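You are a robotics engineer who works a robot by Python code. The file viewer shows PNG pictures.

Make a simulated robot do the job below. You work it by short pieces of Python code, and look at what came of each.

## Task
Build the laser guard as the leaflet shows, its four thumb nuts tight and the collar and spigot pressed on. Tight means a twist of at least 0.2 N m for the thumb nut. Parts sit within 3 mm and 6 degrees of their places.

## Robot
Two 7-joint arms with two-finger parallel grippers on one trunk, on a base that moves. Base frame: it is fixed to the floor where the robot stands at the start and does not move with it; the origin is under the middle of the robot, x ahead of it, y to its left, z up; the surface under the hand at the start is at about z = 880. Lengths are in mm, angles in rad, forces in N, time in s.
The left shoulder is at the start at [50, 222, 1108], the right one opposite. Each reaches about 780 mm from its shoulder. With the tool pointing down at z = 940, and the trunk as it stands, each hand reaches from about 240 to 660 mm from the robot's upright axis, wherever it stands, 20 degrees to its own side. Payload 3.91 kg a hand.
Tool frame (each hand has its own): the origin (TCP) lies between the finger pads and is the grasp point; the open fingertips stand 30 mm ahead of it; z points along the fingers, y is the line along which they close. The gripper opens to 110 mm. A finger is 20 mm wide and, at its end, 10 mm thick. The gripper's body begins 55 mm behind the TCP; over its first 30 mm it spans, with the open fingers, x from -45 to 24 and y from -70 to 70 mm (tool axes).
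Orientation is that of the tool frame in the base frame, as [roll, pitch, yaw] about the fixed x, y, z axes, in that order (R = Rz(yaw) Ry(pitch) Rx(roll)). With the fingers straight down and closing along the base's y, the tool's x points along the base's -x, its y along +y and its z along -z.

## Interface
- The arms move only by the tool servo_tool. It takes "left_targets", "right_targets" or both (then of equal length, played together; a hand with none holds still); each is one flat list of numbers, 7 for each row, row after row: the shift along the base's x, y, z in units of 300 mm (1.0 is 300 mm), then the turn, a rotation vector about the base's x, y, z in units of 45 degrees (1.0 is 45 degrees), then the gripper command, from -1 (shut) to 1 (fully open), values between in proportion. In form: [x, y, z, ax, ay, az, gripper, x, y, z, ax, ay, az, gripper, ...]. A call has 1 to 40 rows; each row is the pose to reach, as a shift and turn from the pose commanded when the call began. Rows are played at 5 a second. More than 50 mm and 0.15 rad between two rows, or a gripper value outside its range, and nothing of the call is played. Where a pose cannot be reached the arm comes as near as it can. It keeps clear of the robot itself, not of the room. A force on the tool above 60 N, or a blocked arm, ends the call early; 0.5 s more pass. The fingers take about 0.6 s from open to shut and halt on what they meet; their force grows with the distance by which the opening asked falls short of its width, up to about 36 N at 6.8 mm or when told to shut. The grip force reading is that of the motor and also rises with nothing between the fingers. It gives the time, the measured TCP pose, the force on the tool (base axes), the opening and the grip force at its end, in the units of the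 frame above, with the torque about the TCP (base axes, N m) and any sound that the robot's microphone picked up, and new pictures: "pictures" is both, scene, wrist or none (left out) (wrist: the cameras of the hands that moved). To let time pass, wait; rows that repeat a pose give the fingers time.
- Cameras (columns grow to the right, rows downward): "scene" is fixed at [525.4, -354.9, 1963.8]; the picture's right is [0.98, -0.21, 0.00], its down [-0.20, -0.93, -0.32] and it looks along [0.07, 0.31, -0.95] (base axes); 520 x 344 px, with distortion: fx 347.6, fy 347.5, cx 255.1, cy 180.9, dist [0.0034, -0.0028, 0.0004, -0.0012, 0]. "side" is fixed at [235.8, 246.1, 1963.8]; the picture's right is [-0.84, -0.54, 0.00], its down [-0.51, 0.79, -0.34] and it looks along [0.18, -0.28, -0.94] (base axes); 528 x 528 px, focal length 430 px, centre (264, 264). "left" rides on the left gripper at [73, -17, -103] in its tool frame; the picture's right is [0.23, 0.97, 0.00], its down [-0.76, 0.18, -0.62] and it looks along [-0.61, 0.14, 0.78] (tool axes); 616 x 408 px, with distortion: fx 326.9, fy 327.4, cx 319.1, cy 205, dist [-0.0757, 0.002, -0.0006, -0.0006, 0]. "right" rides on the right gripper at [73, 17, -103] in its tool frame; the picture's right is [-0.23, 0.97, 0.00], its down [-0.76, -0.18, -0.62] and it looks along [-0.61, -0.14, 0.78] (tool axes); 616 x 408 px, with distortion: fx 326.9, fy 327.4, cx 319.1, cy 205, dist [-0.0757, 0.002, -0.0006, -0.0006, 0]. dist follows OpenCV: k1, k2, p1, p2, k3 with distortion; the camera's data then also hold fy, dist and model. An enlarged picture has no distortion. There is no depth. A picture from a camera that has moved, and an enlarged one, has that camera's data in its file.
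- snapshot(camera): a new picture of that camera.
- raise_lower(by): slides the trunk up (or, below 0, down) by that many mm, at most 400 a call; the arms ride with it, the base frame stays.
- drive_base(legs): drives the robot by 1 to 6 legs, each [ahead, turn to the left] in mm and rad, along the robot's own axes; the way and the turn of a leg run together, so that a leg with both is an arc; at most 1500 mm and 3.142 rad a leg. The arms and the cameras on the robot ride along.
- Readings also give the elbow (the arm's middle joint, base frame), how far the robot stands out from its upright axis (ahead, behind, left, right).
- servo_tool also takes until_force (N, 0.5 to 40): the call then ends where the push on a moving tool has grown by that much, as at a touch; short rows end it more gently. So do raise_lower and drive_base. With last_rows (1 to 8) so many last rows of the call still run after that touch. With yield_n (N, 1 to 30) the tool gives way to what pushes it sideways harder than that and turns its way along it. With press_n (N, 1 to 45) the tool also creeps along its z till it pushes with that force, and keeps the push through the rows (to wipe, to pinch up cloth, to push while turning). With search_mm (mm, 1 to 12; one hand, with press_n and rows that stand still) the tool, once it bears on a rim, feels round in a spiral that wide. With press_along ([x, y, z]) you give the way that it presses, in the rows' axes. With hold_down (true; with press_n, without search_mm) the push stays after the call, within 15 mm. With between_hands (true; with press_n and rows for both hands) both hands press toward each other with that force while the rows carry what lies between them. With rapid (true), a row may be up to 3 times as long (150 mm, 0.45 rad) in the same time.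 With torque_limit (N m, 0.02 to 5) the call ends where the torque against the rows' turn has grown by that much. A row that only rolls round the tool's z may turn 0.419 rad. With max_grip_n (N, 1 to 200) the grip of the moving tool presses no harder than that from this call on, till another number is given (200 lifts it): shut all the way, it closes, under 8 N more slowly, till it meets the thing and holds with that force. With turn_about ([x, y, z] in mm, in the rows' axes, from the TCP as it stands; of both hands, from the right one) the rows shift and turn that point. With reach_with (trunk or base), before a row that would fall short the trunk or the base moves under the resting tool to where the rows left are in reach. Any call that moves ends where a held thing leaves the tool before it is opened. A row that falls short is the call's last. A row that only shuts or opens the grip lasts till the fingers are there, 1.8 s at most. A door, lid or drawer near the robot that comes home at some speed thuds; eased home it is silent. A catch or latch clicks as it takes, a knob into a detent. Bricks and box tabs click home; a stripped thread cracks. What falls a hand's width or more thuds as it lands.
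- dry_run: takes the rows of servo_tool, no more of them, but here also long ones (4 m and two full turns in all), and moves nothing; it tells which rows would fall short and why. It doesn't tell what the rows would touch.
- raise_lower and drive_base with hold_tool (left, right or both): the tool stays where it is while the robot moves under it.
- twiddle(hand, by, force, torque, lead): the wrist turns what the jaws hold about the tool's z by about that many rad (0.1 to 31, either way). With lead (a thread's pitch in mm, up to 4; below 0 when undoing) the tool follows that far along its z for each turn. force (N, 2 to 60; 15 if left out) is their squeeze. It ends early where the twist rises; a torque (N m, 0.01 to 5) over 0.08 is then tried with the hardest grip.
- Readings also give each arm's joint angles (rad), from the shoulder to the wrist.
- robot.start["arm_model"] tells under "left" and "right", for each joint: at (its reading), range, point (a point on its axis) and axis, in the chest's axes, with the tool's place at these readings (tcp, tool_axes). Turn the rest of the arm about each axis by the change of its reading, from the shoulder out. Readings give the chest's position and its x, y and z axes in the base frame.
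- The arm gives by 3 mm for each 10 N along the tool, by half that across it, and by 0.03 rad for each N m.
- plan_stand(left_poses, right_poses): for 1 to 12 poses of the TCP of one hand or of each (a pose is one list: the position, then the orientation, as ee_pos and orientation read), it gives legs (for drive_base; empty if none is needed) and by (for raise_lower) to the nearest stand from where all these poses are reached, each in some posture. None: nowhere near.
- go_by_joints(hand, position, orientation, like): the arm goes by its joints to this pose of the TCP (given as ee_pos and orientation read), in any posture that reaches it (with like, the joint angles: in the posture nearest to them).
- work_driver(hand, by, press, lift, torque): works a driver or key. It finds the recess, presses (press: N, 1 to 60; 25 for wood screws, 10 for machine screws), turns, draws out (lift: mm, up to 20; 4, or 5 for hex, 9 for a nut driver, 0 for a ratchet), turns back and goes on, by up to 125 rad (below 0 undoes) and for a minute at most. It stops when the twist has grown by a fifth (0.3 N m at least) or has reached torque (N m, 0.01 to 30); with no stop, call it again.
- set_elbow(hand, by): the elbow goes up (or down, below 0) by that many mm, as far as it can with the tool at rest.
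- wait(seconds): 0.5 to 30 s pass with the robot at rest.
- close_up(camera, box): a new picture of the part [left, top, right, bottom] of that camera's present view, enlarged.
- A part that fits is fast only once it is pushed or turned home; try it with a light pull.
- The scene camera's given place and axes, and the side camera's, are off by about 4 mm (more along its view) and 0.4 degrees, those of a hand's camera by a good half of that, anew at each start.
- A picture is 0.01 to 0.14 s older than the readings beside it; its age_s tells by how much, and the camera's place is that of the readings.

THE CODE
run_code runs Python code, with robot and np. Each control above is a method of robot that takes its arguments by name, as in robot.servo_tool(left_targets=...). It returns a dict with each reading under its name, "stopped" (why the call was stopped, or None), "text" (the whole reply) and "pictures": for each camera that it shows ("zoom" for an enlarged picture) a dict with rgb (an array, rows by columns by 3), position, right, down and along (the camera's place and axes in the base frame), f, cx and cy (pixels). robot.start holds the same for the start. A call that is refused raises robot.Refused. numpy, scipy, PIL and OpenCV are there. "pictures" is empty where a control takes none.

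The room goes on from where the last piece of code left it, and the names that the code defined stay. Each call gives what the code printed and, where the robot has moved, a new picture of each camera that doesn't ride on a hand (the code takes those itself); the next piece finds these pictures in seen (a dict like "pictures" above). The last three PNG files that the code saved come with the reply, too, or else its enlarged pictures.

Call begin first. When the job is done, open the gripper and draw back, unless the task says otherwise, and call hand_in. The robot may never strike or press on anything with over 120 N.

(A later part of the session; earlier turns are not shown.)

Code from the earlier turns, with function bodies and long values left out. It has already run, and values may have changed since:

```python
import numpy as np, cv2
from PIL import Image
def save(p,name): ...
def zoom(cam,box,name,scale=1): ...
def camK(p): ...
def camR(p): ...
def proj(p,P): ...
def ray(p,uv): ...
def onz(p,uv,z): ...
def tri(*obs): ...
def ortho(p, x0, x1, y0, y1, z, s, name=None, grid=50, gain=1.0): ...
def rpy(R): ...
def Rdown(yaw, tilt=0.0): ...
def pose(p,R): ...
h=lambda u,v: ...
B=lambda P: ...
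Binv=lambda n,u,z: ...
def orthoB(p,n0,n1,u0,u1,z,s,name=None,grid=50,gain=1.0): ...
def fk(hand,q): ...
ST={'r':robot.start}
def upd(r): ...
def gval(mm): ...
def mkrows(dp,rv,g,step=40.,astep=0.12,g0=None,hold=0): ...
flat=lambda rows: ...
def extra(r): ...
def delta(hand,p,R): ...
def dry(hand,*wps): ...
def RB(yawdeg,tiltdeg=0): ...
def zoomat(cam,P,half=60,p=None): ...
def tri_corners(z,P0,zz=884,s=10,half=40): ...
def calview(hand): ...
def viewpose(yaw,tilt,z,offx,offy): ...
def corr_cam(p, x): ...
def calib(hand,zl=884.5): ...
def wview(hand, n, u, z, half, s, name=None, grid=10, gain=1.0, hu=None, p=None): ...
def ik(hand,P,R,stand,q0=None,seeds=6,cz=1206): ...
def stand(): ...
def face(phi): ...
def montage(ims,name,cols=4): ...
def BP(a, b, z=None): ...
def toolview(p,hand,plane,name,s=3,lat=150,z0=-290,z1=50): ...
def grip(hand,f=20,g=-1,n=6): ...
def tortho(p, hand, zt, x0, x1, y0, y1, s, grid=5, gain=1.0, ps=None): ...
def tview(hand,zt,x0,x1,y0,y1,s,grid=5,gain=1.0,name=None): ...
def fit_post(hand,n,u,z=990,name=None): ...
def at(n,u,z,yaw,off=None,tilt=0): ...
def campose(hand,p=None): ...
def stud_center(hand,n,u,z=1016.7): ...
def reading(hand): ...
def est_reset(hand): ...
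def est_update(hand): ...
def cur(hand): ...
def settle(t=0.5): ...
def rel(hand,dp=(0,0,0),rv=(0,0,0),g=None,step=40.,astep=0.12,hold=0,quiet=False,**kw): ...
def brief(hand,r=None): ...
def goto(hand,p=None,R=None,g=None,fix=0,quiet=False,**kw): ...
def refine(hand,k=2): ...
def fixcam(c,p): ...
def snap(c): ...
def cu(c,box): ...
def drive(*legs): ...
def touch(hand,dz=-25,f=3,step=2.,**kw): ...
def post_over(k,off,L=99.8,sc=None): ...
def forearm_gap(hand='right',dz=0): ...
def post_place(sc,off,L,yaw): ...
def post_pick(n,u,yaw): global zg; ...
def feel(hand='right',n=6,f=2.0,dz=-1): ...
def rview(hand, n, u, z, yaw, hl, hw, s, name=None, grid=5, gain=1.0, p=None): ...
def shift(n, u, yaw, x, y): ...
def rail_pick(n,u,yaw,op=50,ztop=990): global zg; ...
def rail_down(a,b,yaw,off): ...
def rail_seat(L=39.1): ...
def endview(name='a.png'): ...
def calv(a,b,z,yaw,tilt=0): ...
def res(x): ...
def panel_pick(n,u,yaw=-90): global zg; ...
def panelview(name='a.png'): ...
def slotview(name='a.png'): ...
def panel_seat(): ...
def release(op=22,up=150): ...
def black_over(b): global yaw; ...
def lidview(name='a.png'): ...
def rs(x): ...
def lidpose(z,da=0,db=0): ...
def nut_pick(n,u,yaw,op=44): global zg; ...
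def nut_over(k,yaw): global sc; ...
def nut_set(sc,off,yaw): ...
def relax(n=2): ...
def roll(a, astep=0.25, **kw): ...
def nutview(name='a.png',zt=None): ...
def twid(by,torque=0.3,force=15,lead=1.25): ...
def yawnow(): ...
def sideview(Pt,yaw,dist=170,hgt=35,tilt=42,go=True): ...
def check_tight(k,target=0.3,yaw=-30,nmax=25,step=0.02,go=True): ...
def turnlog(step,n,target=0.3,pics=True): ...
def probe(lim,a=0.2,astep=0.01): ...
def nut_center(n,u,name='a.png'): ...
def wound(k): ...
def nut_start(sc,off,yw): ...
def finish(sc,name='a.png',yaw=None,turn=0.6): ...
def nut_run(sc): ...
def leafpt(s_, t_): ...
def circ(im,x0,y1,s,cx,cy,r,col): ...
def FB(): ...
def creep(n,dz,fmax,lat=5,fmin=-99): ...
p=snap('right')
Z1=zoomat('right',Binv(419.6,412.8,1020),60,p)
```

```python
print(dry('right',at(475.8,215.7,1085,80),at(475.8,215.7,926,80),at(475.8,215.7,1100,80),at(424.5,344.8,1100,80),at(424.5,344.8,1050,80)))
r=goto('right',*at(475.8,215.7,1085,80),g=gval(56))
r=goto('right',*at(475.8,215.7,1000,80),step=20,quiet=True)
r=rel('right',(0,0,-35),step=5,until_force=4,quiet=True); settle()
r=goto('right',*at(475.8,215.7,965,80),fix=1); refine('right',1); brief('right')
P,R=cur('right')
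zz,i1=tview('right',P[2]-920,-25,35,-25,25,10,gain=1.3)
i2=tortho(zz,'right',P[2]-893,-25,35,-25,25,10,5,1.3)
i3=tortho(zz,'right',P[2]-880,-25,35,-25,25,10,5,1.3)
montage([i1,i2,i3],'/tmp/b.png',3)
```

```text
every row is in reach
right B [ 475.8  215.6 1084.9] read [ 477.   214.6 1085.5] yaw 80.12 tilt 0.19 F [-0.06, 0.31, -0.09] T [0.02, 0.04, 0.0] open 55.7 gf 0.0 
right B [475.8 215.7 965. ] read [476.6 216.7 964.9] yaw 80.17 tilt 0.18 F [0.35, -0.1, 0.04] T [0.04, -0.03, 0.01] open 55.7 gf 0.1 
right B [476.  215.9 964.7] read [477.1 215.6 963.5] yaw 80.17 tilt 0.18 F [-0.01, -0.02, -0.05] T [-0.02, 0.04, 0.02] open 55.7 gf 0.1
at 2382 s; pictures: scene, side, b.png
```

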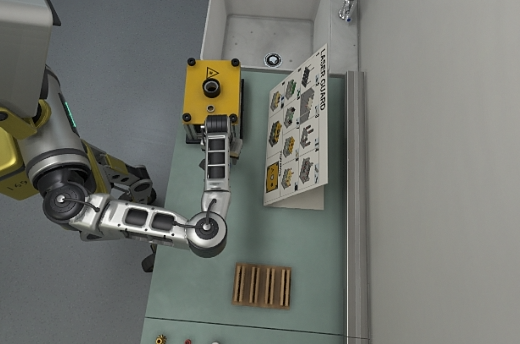

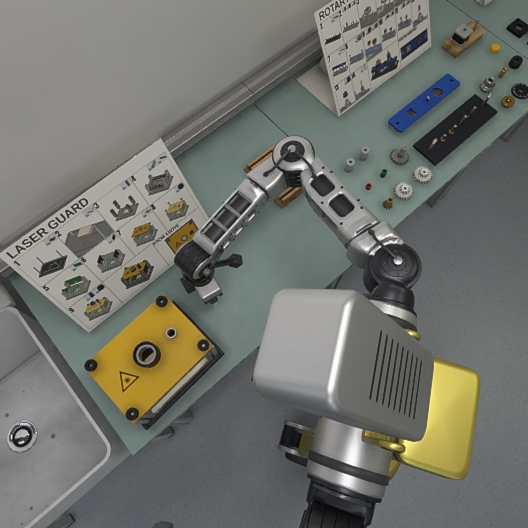

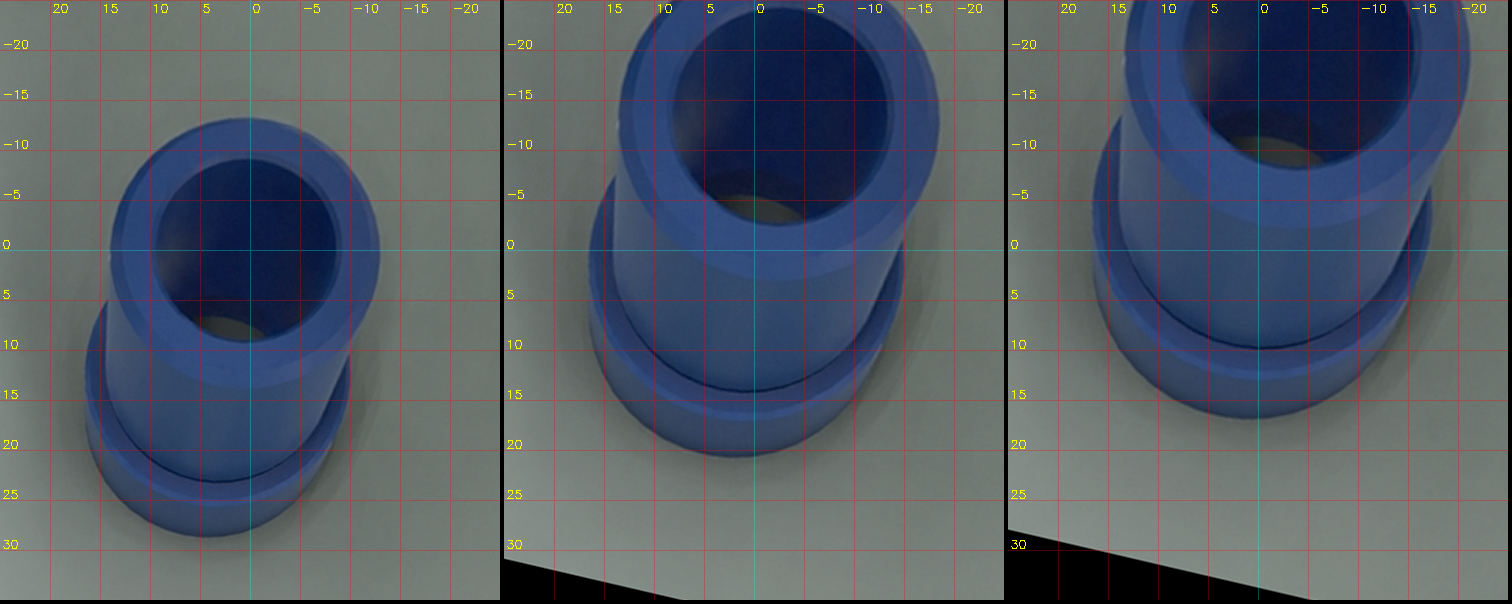

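```python
P,R=cur('right')
rel('right',R@np.array([0.2,0.45,0]),quiet=True,hold=1)
r=rel('right',(0,0,-39.7),step=4,until_force=4); settle(); refine('right',1); brief('right')
if not r['bad']:
    grip('right',12); ZG=cur('right')[0][2]
    grip('right',200,n=3)
    _,i0=tview('right',5,-25,40,-25,25,10,gain=1.3)
    rel('right',(0,0,30),step=6)
    r=goto('right',*at(475.8,215.7,1110,80),step=25,quiet=True)
    r=goto('right',*at(424.5,344.8,1110,80),step=25,quiet=True)
    r=goto('right',*at(424.5,344.8,1085,80),step=8,fix=2); refine('right',2); brief('right')
    P,R=cur('right')
    zz,i1=tview('right',5,-25,40,-25,25,10,gain=1.3)
    i2=tortho(zz,'right',P[2]-1020,-25,40,-25,25,10,5,1.3)
    montage([i0,i1,i2],'/tmp/b.png',3); print(ZG)
    save(snap('right'),'/tmp/a.png')
```

```text
right B [475.5 215.8 925. ] read [476.3 214.8 924.6] yaw 80.17 tilt 0.18 F [0.1, 0.0, 0.9] T [-0.01, 0.0, -0.03] open 55.7 gf 0.0 
right B [475.7 215.8 925.2] read [476.2 215.5 925.2] yaw 80.17 tilt 0.18 F [-0.01, -0.3, 0.34] T [0.0, 0.0, 0.03] open 55.7 gf 0.0 
right B [475.7 215.8 925.2] read [476.2 215.5 925.1] yaw 80.17 tilt 0.18 F [-0.06, -0.12, -0.25] T [0.01, 0.04, 0.02] open 26.0 gf 10.3 
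right B [475.7 215.8 925.2] read [476.2 215.5 925.1] yaw 80.17 tilt 0.18 F [-0.27, 0.11, -0.08] T [0.01, -0.01, 0.0] open 26.3 gf 34.6 
right B [475.7 215.8 955.2] read [476.1 215.4 956.8] yaw 80.17 tilt 0.07 F [-1.2, 0.3, 0.1] T [-0.01, 0.01, -0.01] open 26.3 gf 34.1 
right B [ 424.5  344.8 1085. ] read [ 425.7  344.8 1086. ] yaw 80.17 tilt 0.15 F [0.0, -0.15, -0.04] T [-0.01, 0.0, 0.0] open 26.3 gf 34.9 
right B [ 424.1  345.1 1085. ] read [ 424.3  344.3 1083.7] yaw 80.17 tilt 0.36 F [0.01, 0.28, -0.16] T [0.02, 0.0, 0.01] open 26.3 gf 34.1 
925.1560210300771
at 2407 s; pictures: scene, side, b.png, a.png
```

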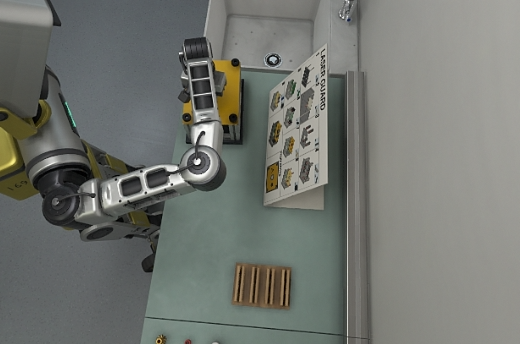

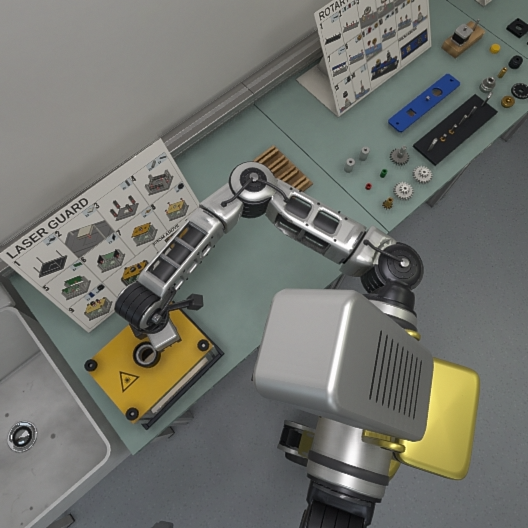

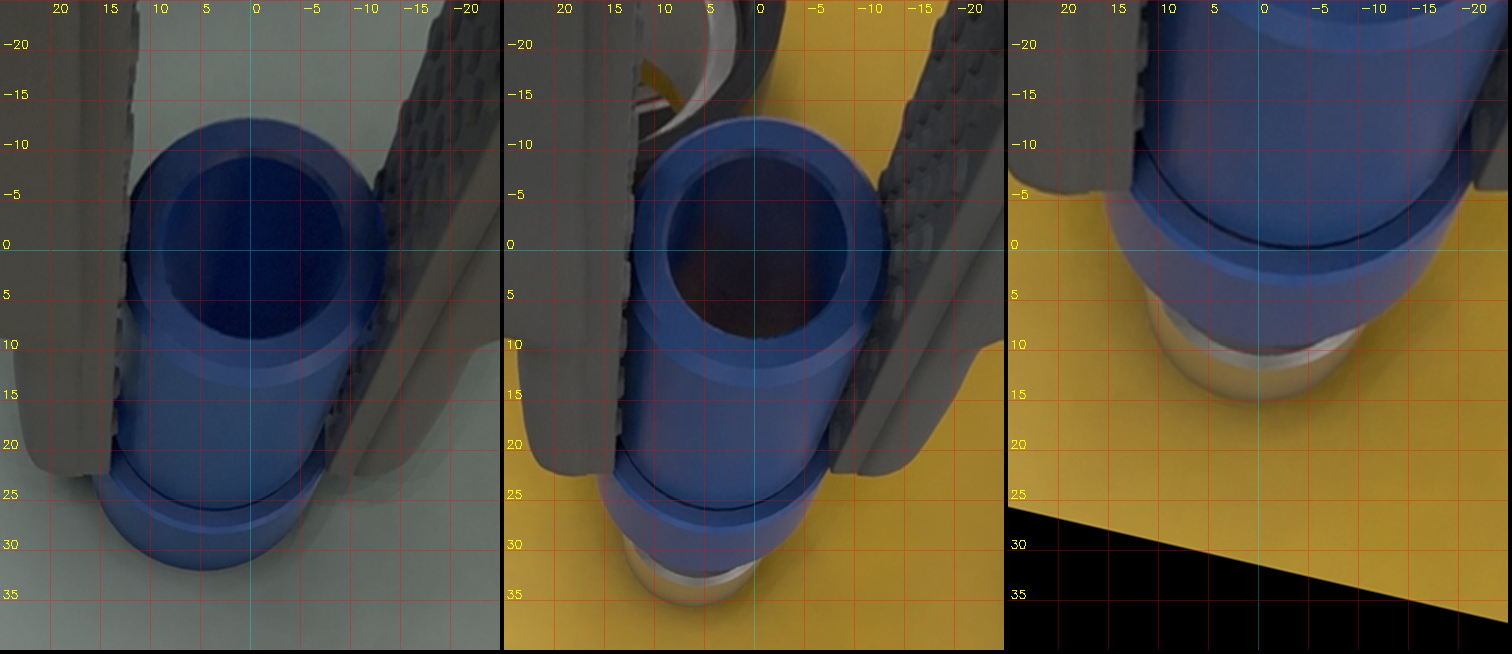

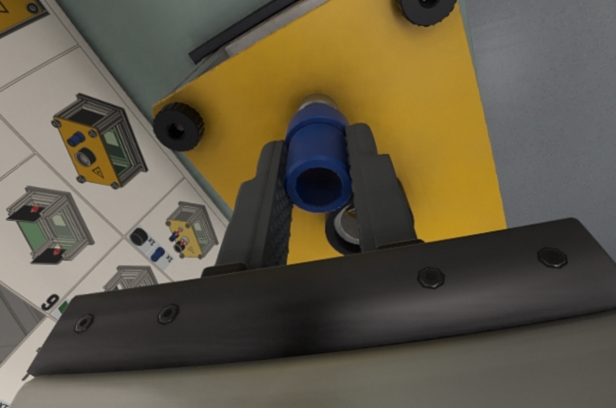

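```python
P,R=cur('right')
rel('right',R@np.array([-0.4,0,0]),quiet=True,hold=1)
rel('right',(0,0,-14),step=3,until_force=3); settle()
creep(10,-1.5,4,4)
```

```text
right B [ 424.2  345.5 1071. ] read [ 424.9  345.8 1072.4] yaw 80.17 tilt 0.36 F [0.2, -0.1, 1.0] T [0.03, 0.01, 0.04] open 26.3 gf 34.3 
[ 424.2  345.5 1069.6] read 1071.8 F [-0.1 -0.6 -0.3] open 26.3 []
[ 424.2  345.5 1068.1] read 1068.0 F [-0.3 -0.1 -0.2] open 26.3 []
[ 424.2  345.5 1066.6] read 1067.6 F [-0.4 -0.  -0.1] open 26.3 []
[ 424.2  345.5 1065.1] read 1066.4 F [-0.1 -0.1 -0.4] open 26.3 []
[ 424.2  345.5 1063.6] read 1064.5 F [-0.1  0.2 -0.3] open 26.3 []
[ 424.2  345.5 1062.1] read 1062.7 F [-0.3 -0.1 -0.1] open 26.3 []
[ 424.2  345.5 1060.6] read 1060.4 F [ 0.  0. -0.] open 26.3 []
[ 424.2  345.5 1059.1] read 1060.5 F [ 0.3 -0.1 -0.2] open 26.3 []
[ 424.2  345.5 1057.6] read 1056.3 F [ 0.4 -0.1 -0.6] open 26.3 []
[ 424.2  345.5 1056.1] read 1055.9 F [-0.1 -0.2 -0.1] open 26.3 []
at 2422 s; pictures: scene, side
```

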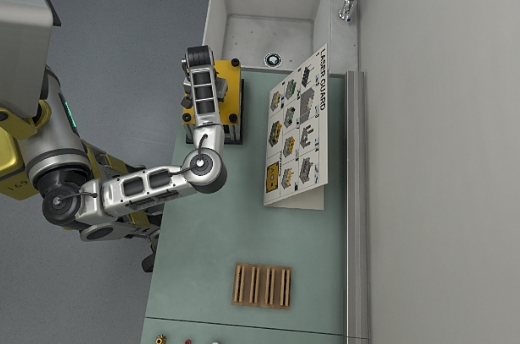

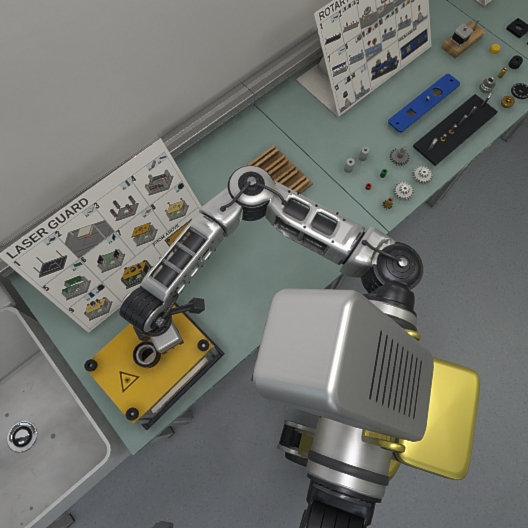

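```python
creep(16,-1.0,21,8)
```

```text
>> heard: snap
[ 424.2  345.5 1055.1] read 1056.1 F [ 0.  -0.6  2.4] open 26.3 ['heard: snap']
[ 424.2  345.5 1054.1] read 1056.1 F [-0.3 -0.4  4.7] open 26.3 []
[ 424.2  345.5 1053.1] read 1056.1 F [ 0.2 -0.5  6.3] open 26.3 []
[ 424.2  345.5 1052.1] read 1056.0 F [ 0.8 -0.7  8. ] open 26.3 []
[ 424.2  345.5 1051.1] read 1056.0 F [ 0.1 -1.3 10.3] open 26.3 []
[ 424.2  345.5 1050.1] read 1056.0 F [ 0.5 -1.2 12.3] open 26.3 []
[ 424.2  345.5 1049.1] read 1056.0 F [ 0.5 -1.  13.5] open 26.3 []
[ 424.2  345.5 1048.1] read 1056.0 F [ 0.6 -1.4 16.1] open 26.3 []
[ 424.2  345.5 1047.1] read 1056.0 F [ 0.5 -2.1 17.7] open 26.3 []
[ 424.2  345.5 1046.1] read 1056.0 F [ 0.5 -2.  19.7] open 26.3 []
[ 424.2  345.5 1045.1] read 1056.0 F [ 1.1 -2.3 21.6] open 26.3 []
at 2435 s; pictures: scene, side
```

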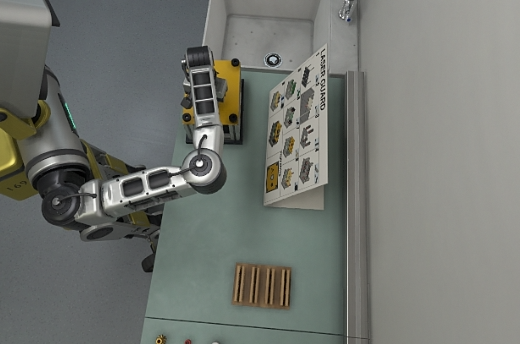

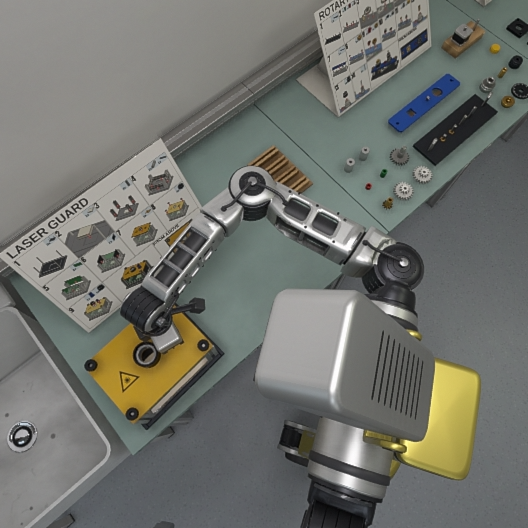

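```python
creep(4,2.0,99,8,fmin=3)
creep(8,1.0,99,8,fmin=-4.5)
rel('right',(0,0,-2),quiet=True,hold=2); settle(); print(FB())
rel('right',g=gval(50),hold=4,quiet=True); settle(); est_reset('right'); brief('right')
rel('right',(0,0,55),step=10,quiet=True); settle(); brief('right')
for t in (50,-50):
    P,R=at(440,235,1035,90,tilt=t)
    print(t,'tool z',B(R[:,2]*100),'cam',B(P+R@np.array([70.9,16.4,-98])))
```

```text
[ 424.4  344.9 1056.3] read 1056.1 F [ 0.9 -1.8 17.5] open 26.3 []
[ 424.4  345.  1057.3] read 1056.1 F [ 1.2 -1.6 13.3] open 26.3 []
[ 424.4  345.  1058.4] read 1056.1 F [ 1.1 -0.9 10. ] open 26.3 []
[ 424.4  345.  1056.5] read 1056.1 F [ 0.5 -0.8  6. ] open 26.3 []
[ 424.4  345.  1057.5] read 1056.1 F [ 0.3 -0.4  3.9] open 26.3 []
[ 424.4  345.  1058.5] read 1056.1 F [ 0.5 -0.1  2.4] open 26.3 []
[ 424.4  345.  1059.5] read 1056.1 F [-0.1 -0.1  0.2] open 26.3 []
[ 424.4  345.  1060.5] read 1056.1 F [-0.1  0.2 -3.1] open 26.3 []
[ 424.4  345.  1061.5] read 1056.1 F [-0.9 -0.6 -6. ] open 26.3 []
[ 0.2 -0.1 -0.5]
right B [ 425.6  345.3 1056. ] read [ 425.6  345.3 1056. ] yaw 80.00 tilt 0.12 F [0.22, -0.07, -0.4] T [0.01, 0.01, 0.02] open 49.4 gf 0.0 
right B [ 424.6  345.1 1111.9] read [ 424.6  344.6 1111.4] yaw 80.00 tilt 0.12 F [-0.02, 0.28, 0.06] T [0.01, 0.01, 0.0] open 49.4 gf 0.1 
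50 tool z [  0.   76.6 -64.3] cam [ 423.6  114.4 1043.7]
-50 tool z [ -0.  -76.6 -64.3] cam [ 423.6  264.5 1152.3]
at 2451 s; pictures: scene, side
```

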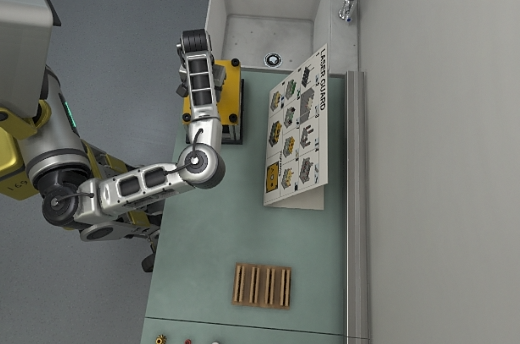

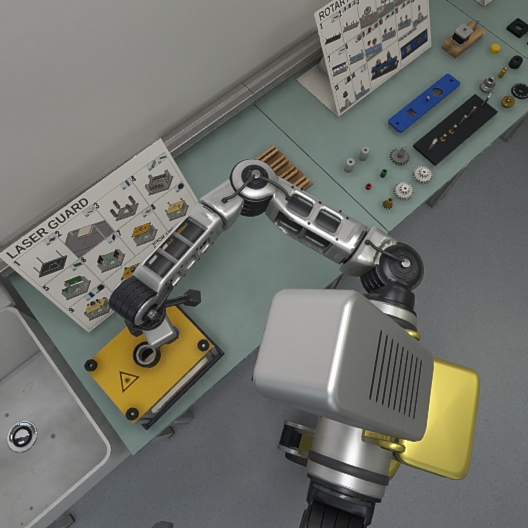

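```python
wps=[at(420,205,1112,85),at(420,205,1080,85,tilt=25),at(420,205,1060,85,tilt=50),at(420,205,1022,85,tilt=50)]
t=dry('right',*wps); print(t)
if 'every row' in t:
    for w in wps:
        r=goto('right',*w,g=1,step=25,quiet=True)
        if r['bad']: break
    brief('right')
    p=snap('right'); save(p,'/tmp/a.png')
    Z1=zoomat('right',Binv(422,360,1025),55,p); 
    im=np.rot90(np.asarray(Z1['rgb']),2); im=(255*(im/255.)**(1/1.4)).astype(np.uint8)
    Image.fromarray(im).resize((1232,816),Image.LANCZOS).save('/tmp/b.png'); print(B(Z1['position']))
```

```text
every row is in reach
right B [ 419.9  204.8 1021.9] read [ 420.6  203.3 1021.6] yaw 84.82 tilt 50.02 F [-0.48, 0.29, -0.15] T [0.01, -0.03, 0.03] open 109.9 gf 0.0 
[ 393.2   86.  1030.7]
at 2458 s; pictures: scene, side, a.png, b.png
```

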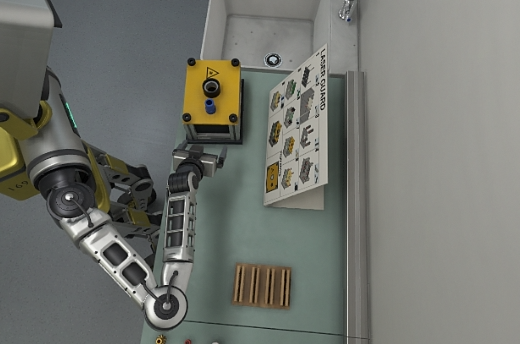

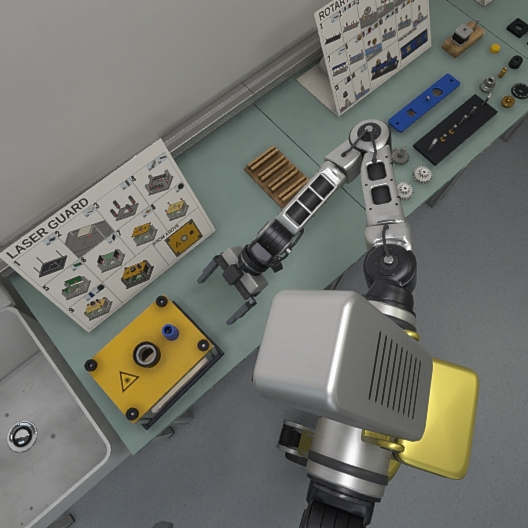

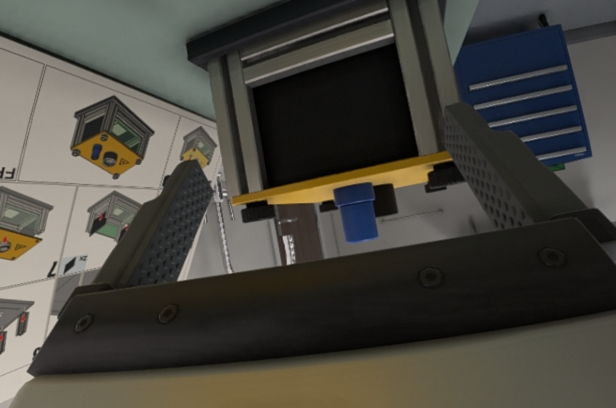

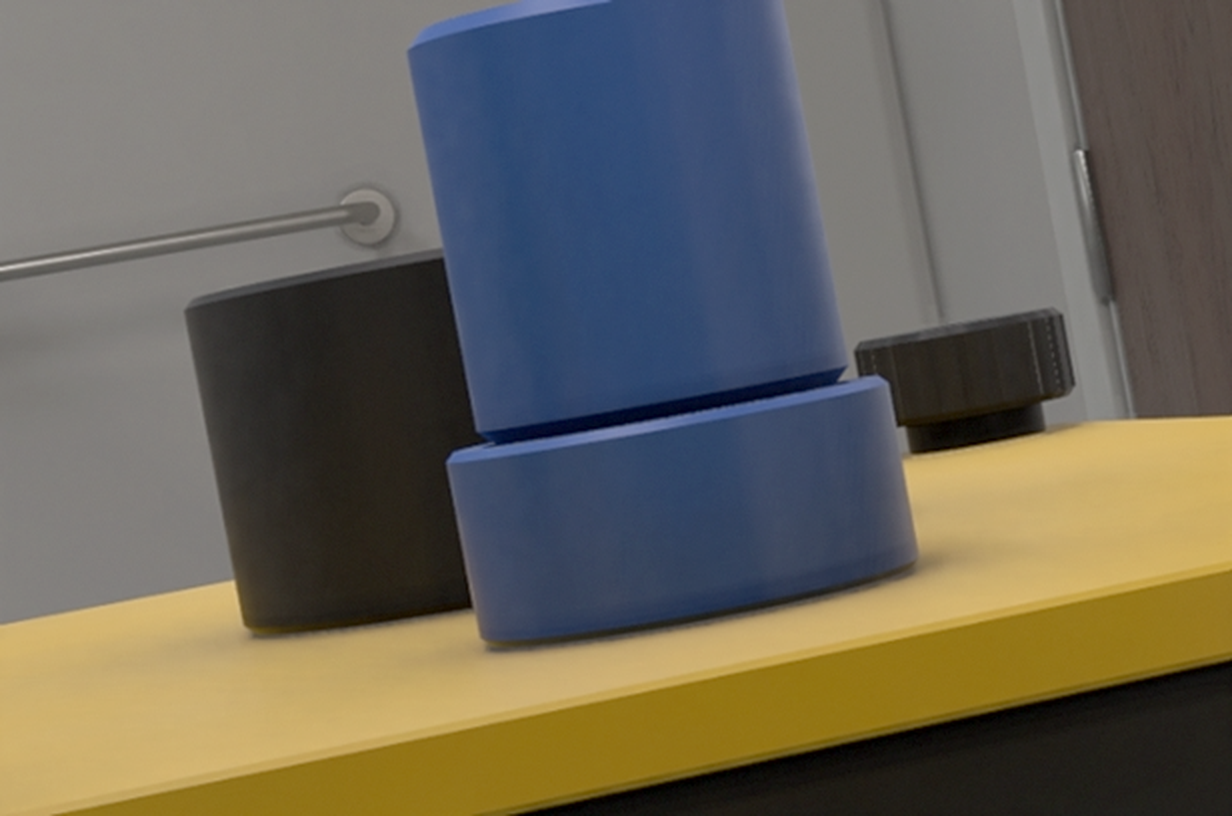

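```python
Z2=zoomat('right',Binv(422,330,960),150,p); im=np.rot90(np.asarray(Z2['rgb']),2); im=(255*(im/255.)**(1/1.5)).astype(np.uint8)
Image.fromarray(im).save('/tmp/a.png')
wps=[at(420,195,1080,85,tilt=50),at(410,180,1130,75,tilt=25),at(400,150,1150,55,tilt=0),at(400,90,1150,40,tilt=0)]
t=dry('right',*wps); print(t)
if 'every row' in t:
    for w in wps:
        r=goto('right',*w,g=1,step=25,quiet=True)
        if r['bad']: break
settle(2.0); brief('right'); brief('left')
z=zoomat('side',Binv(420,412,980),85); save(z,'/tmp/b.png')
z=zoomat('scene',Binv(420,412,960),75); save(z,'/tmp/c.png')
```

```text
every row is in reach
right B [ 399.8   89.9 1149.9] read [ 399.8   89.9 1150.4] yaw 40.07 tilt 0.03 F [-0.23, -0.07, -0.17] T [0.01, 0.01, -0.04] open 109.9 gf 0.1 
left B [ 100.7  550.9 1289.8] read [ 101.   551.6 1290. ] yaw 39.32 tilt 1.34 F [0.06, 0.16, 0.05] T [-0.01, -0.02, -0.02] open 110.2 gf 0.1
at 2467 s; pictures: scene, side, a.png, b.png, c.png
```

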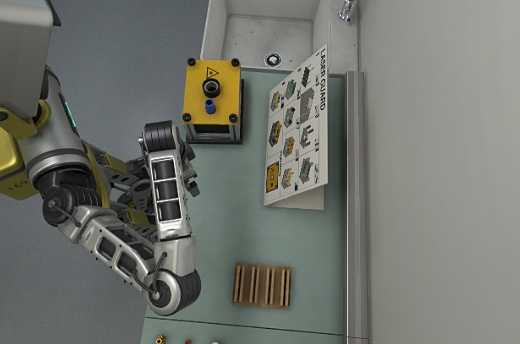

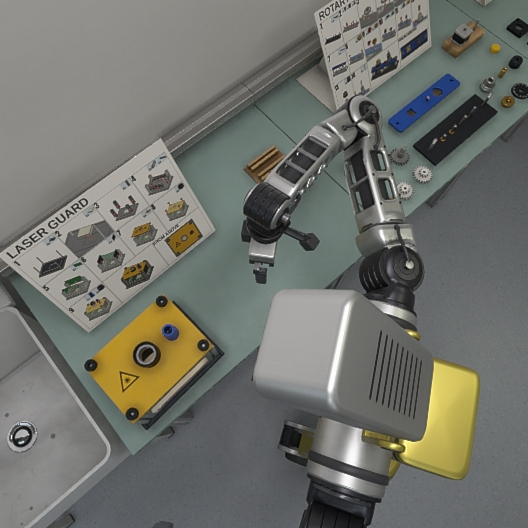

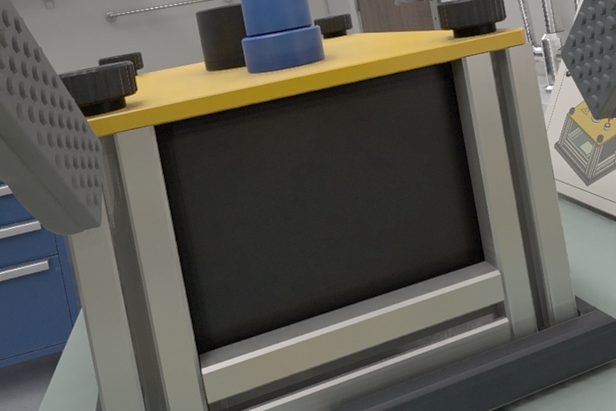

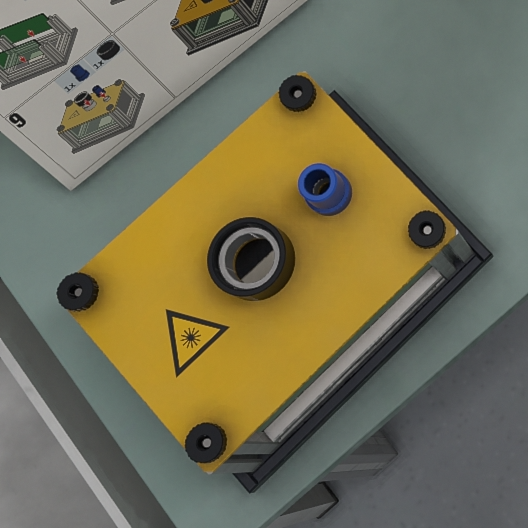

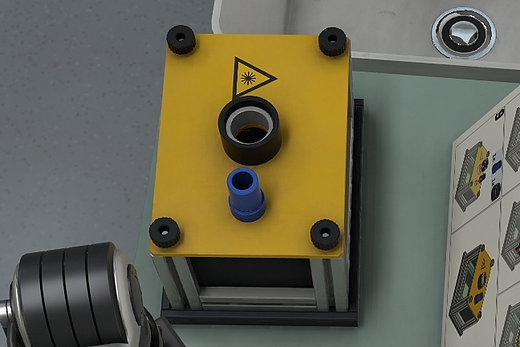

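Request:
hand_in()

```text
Handed in.
```

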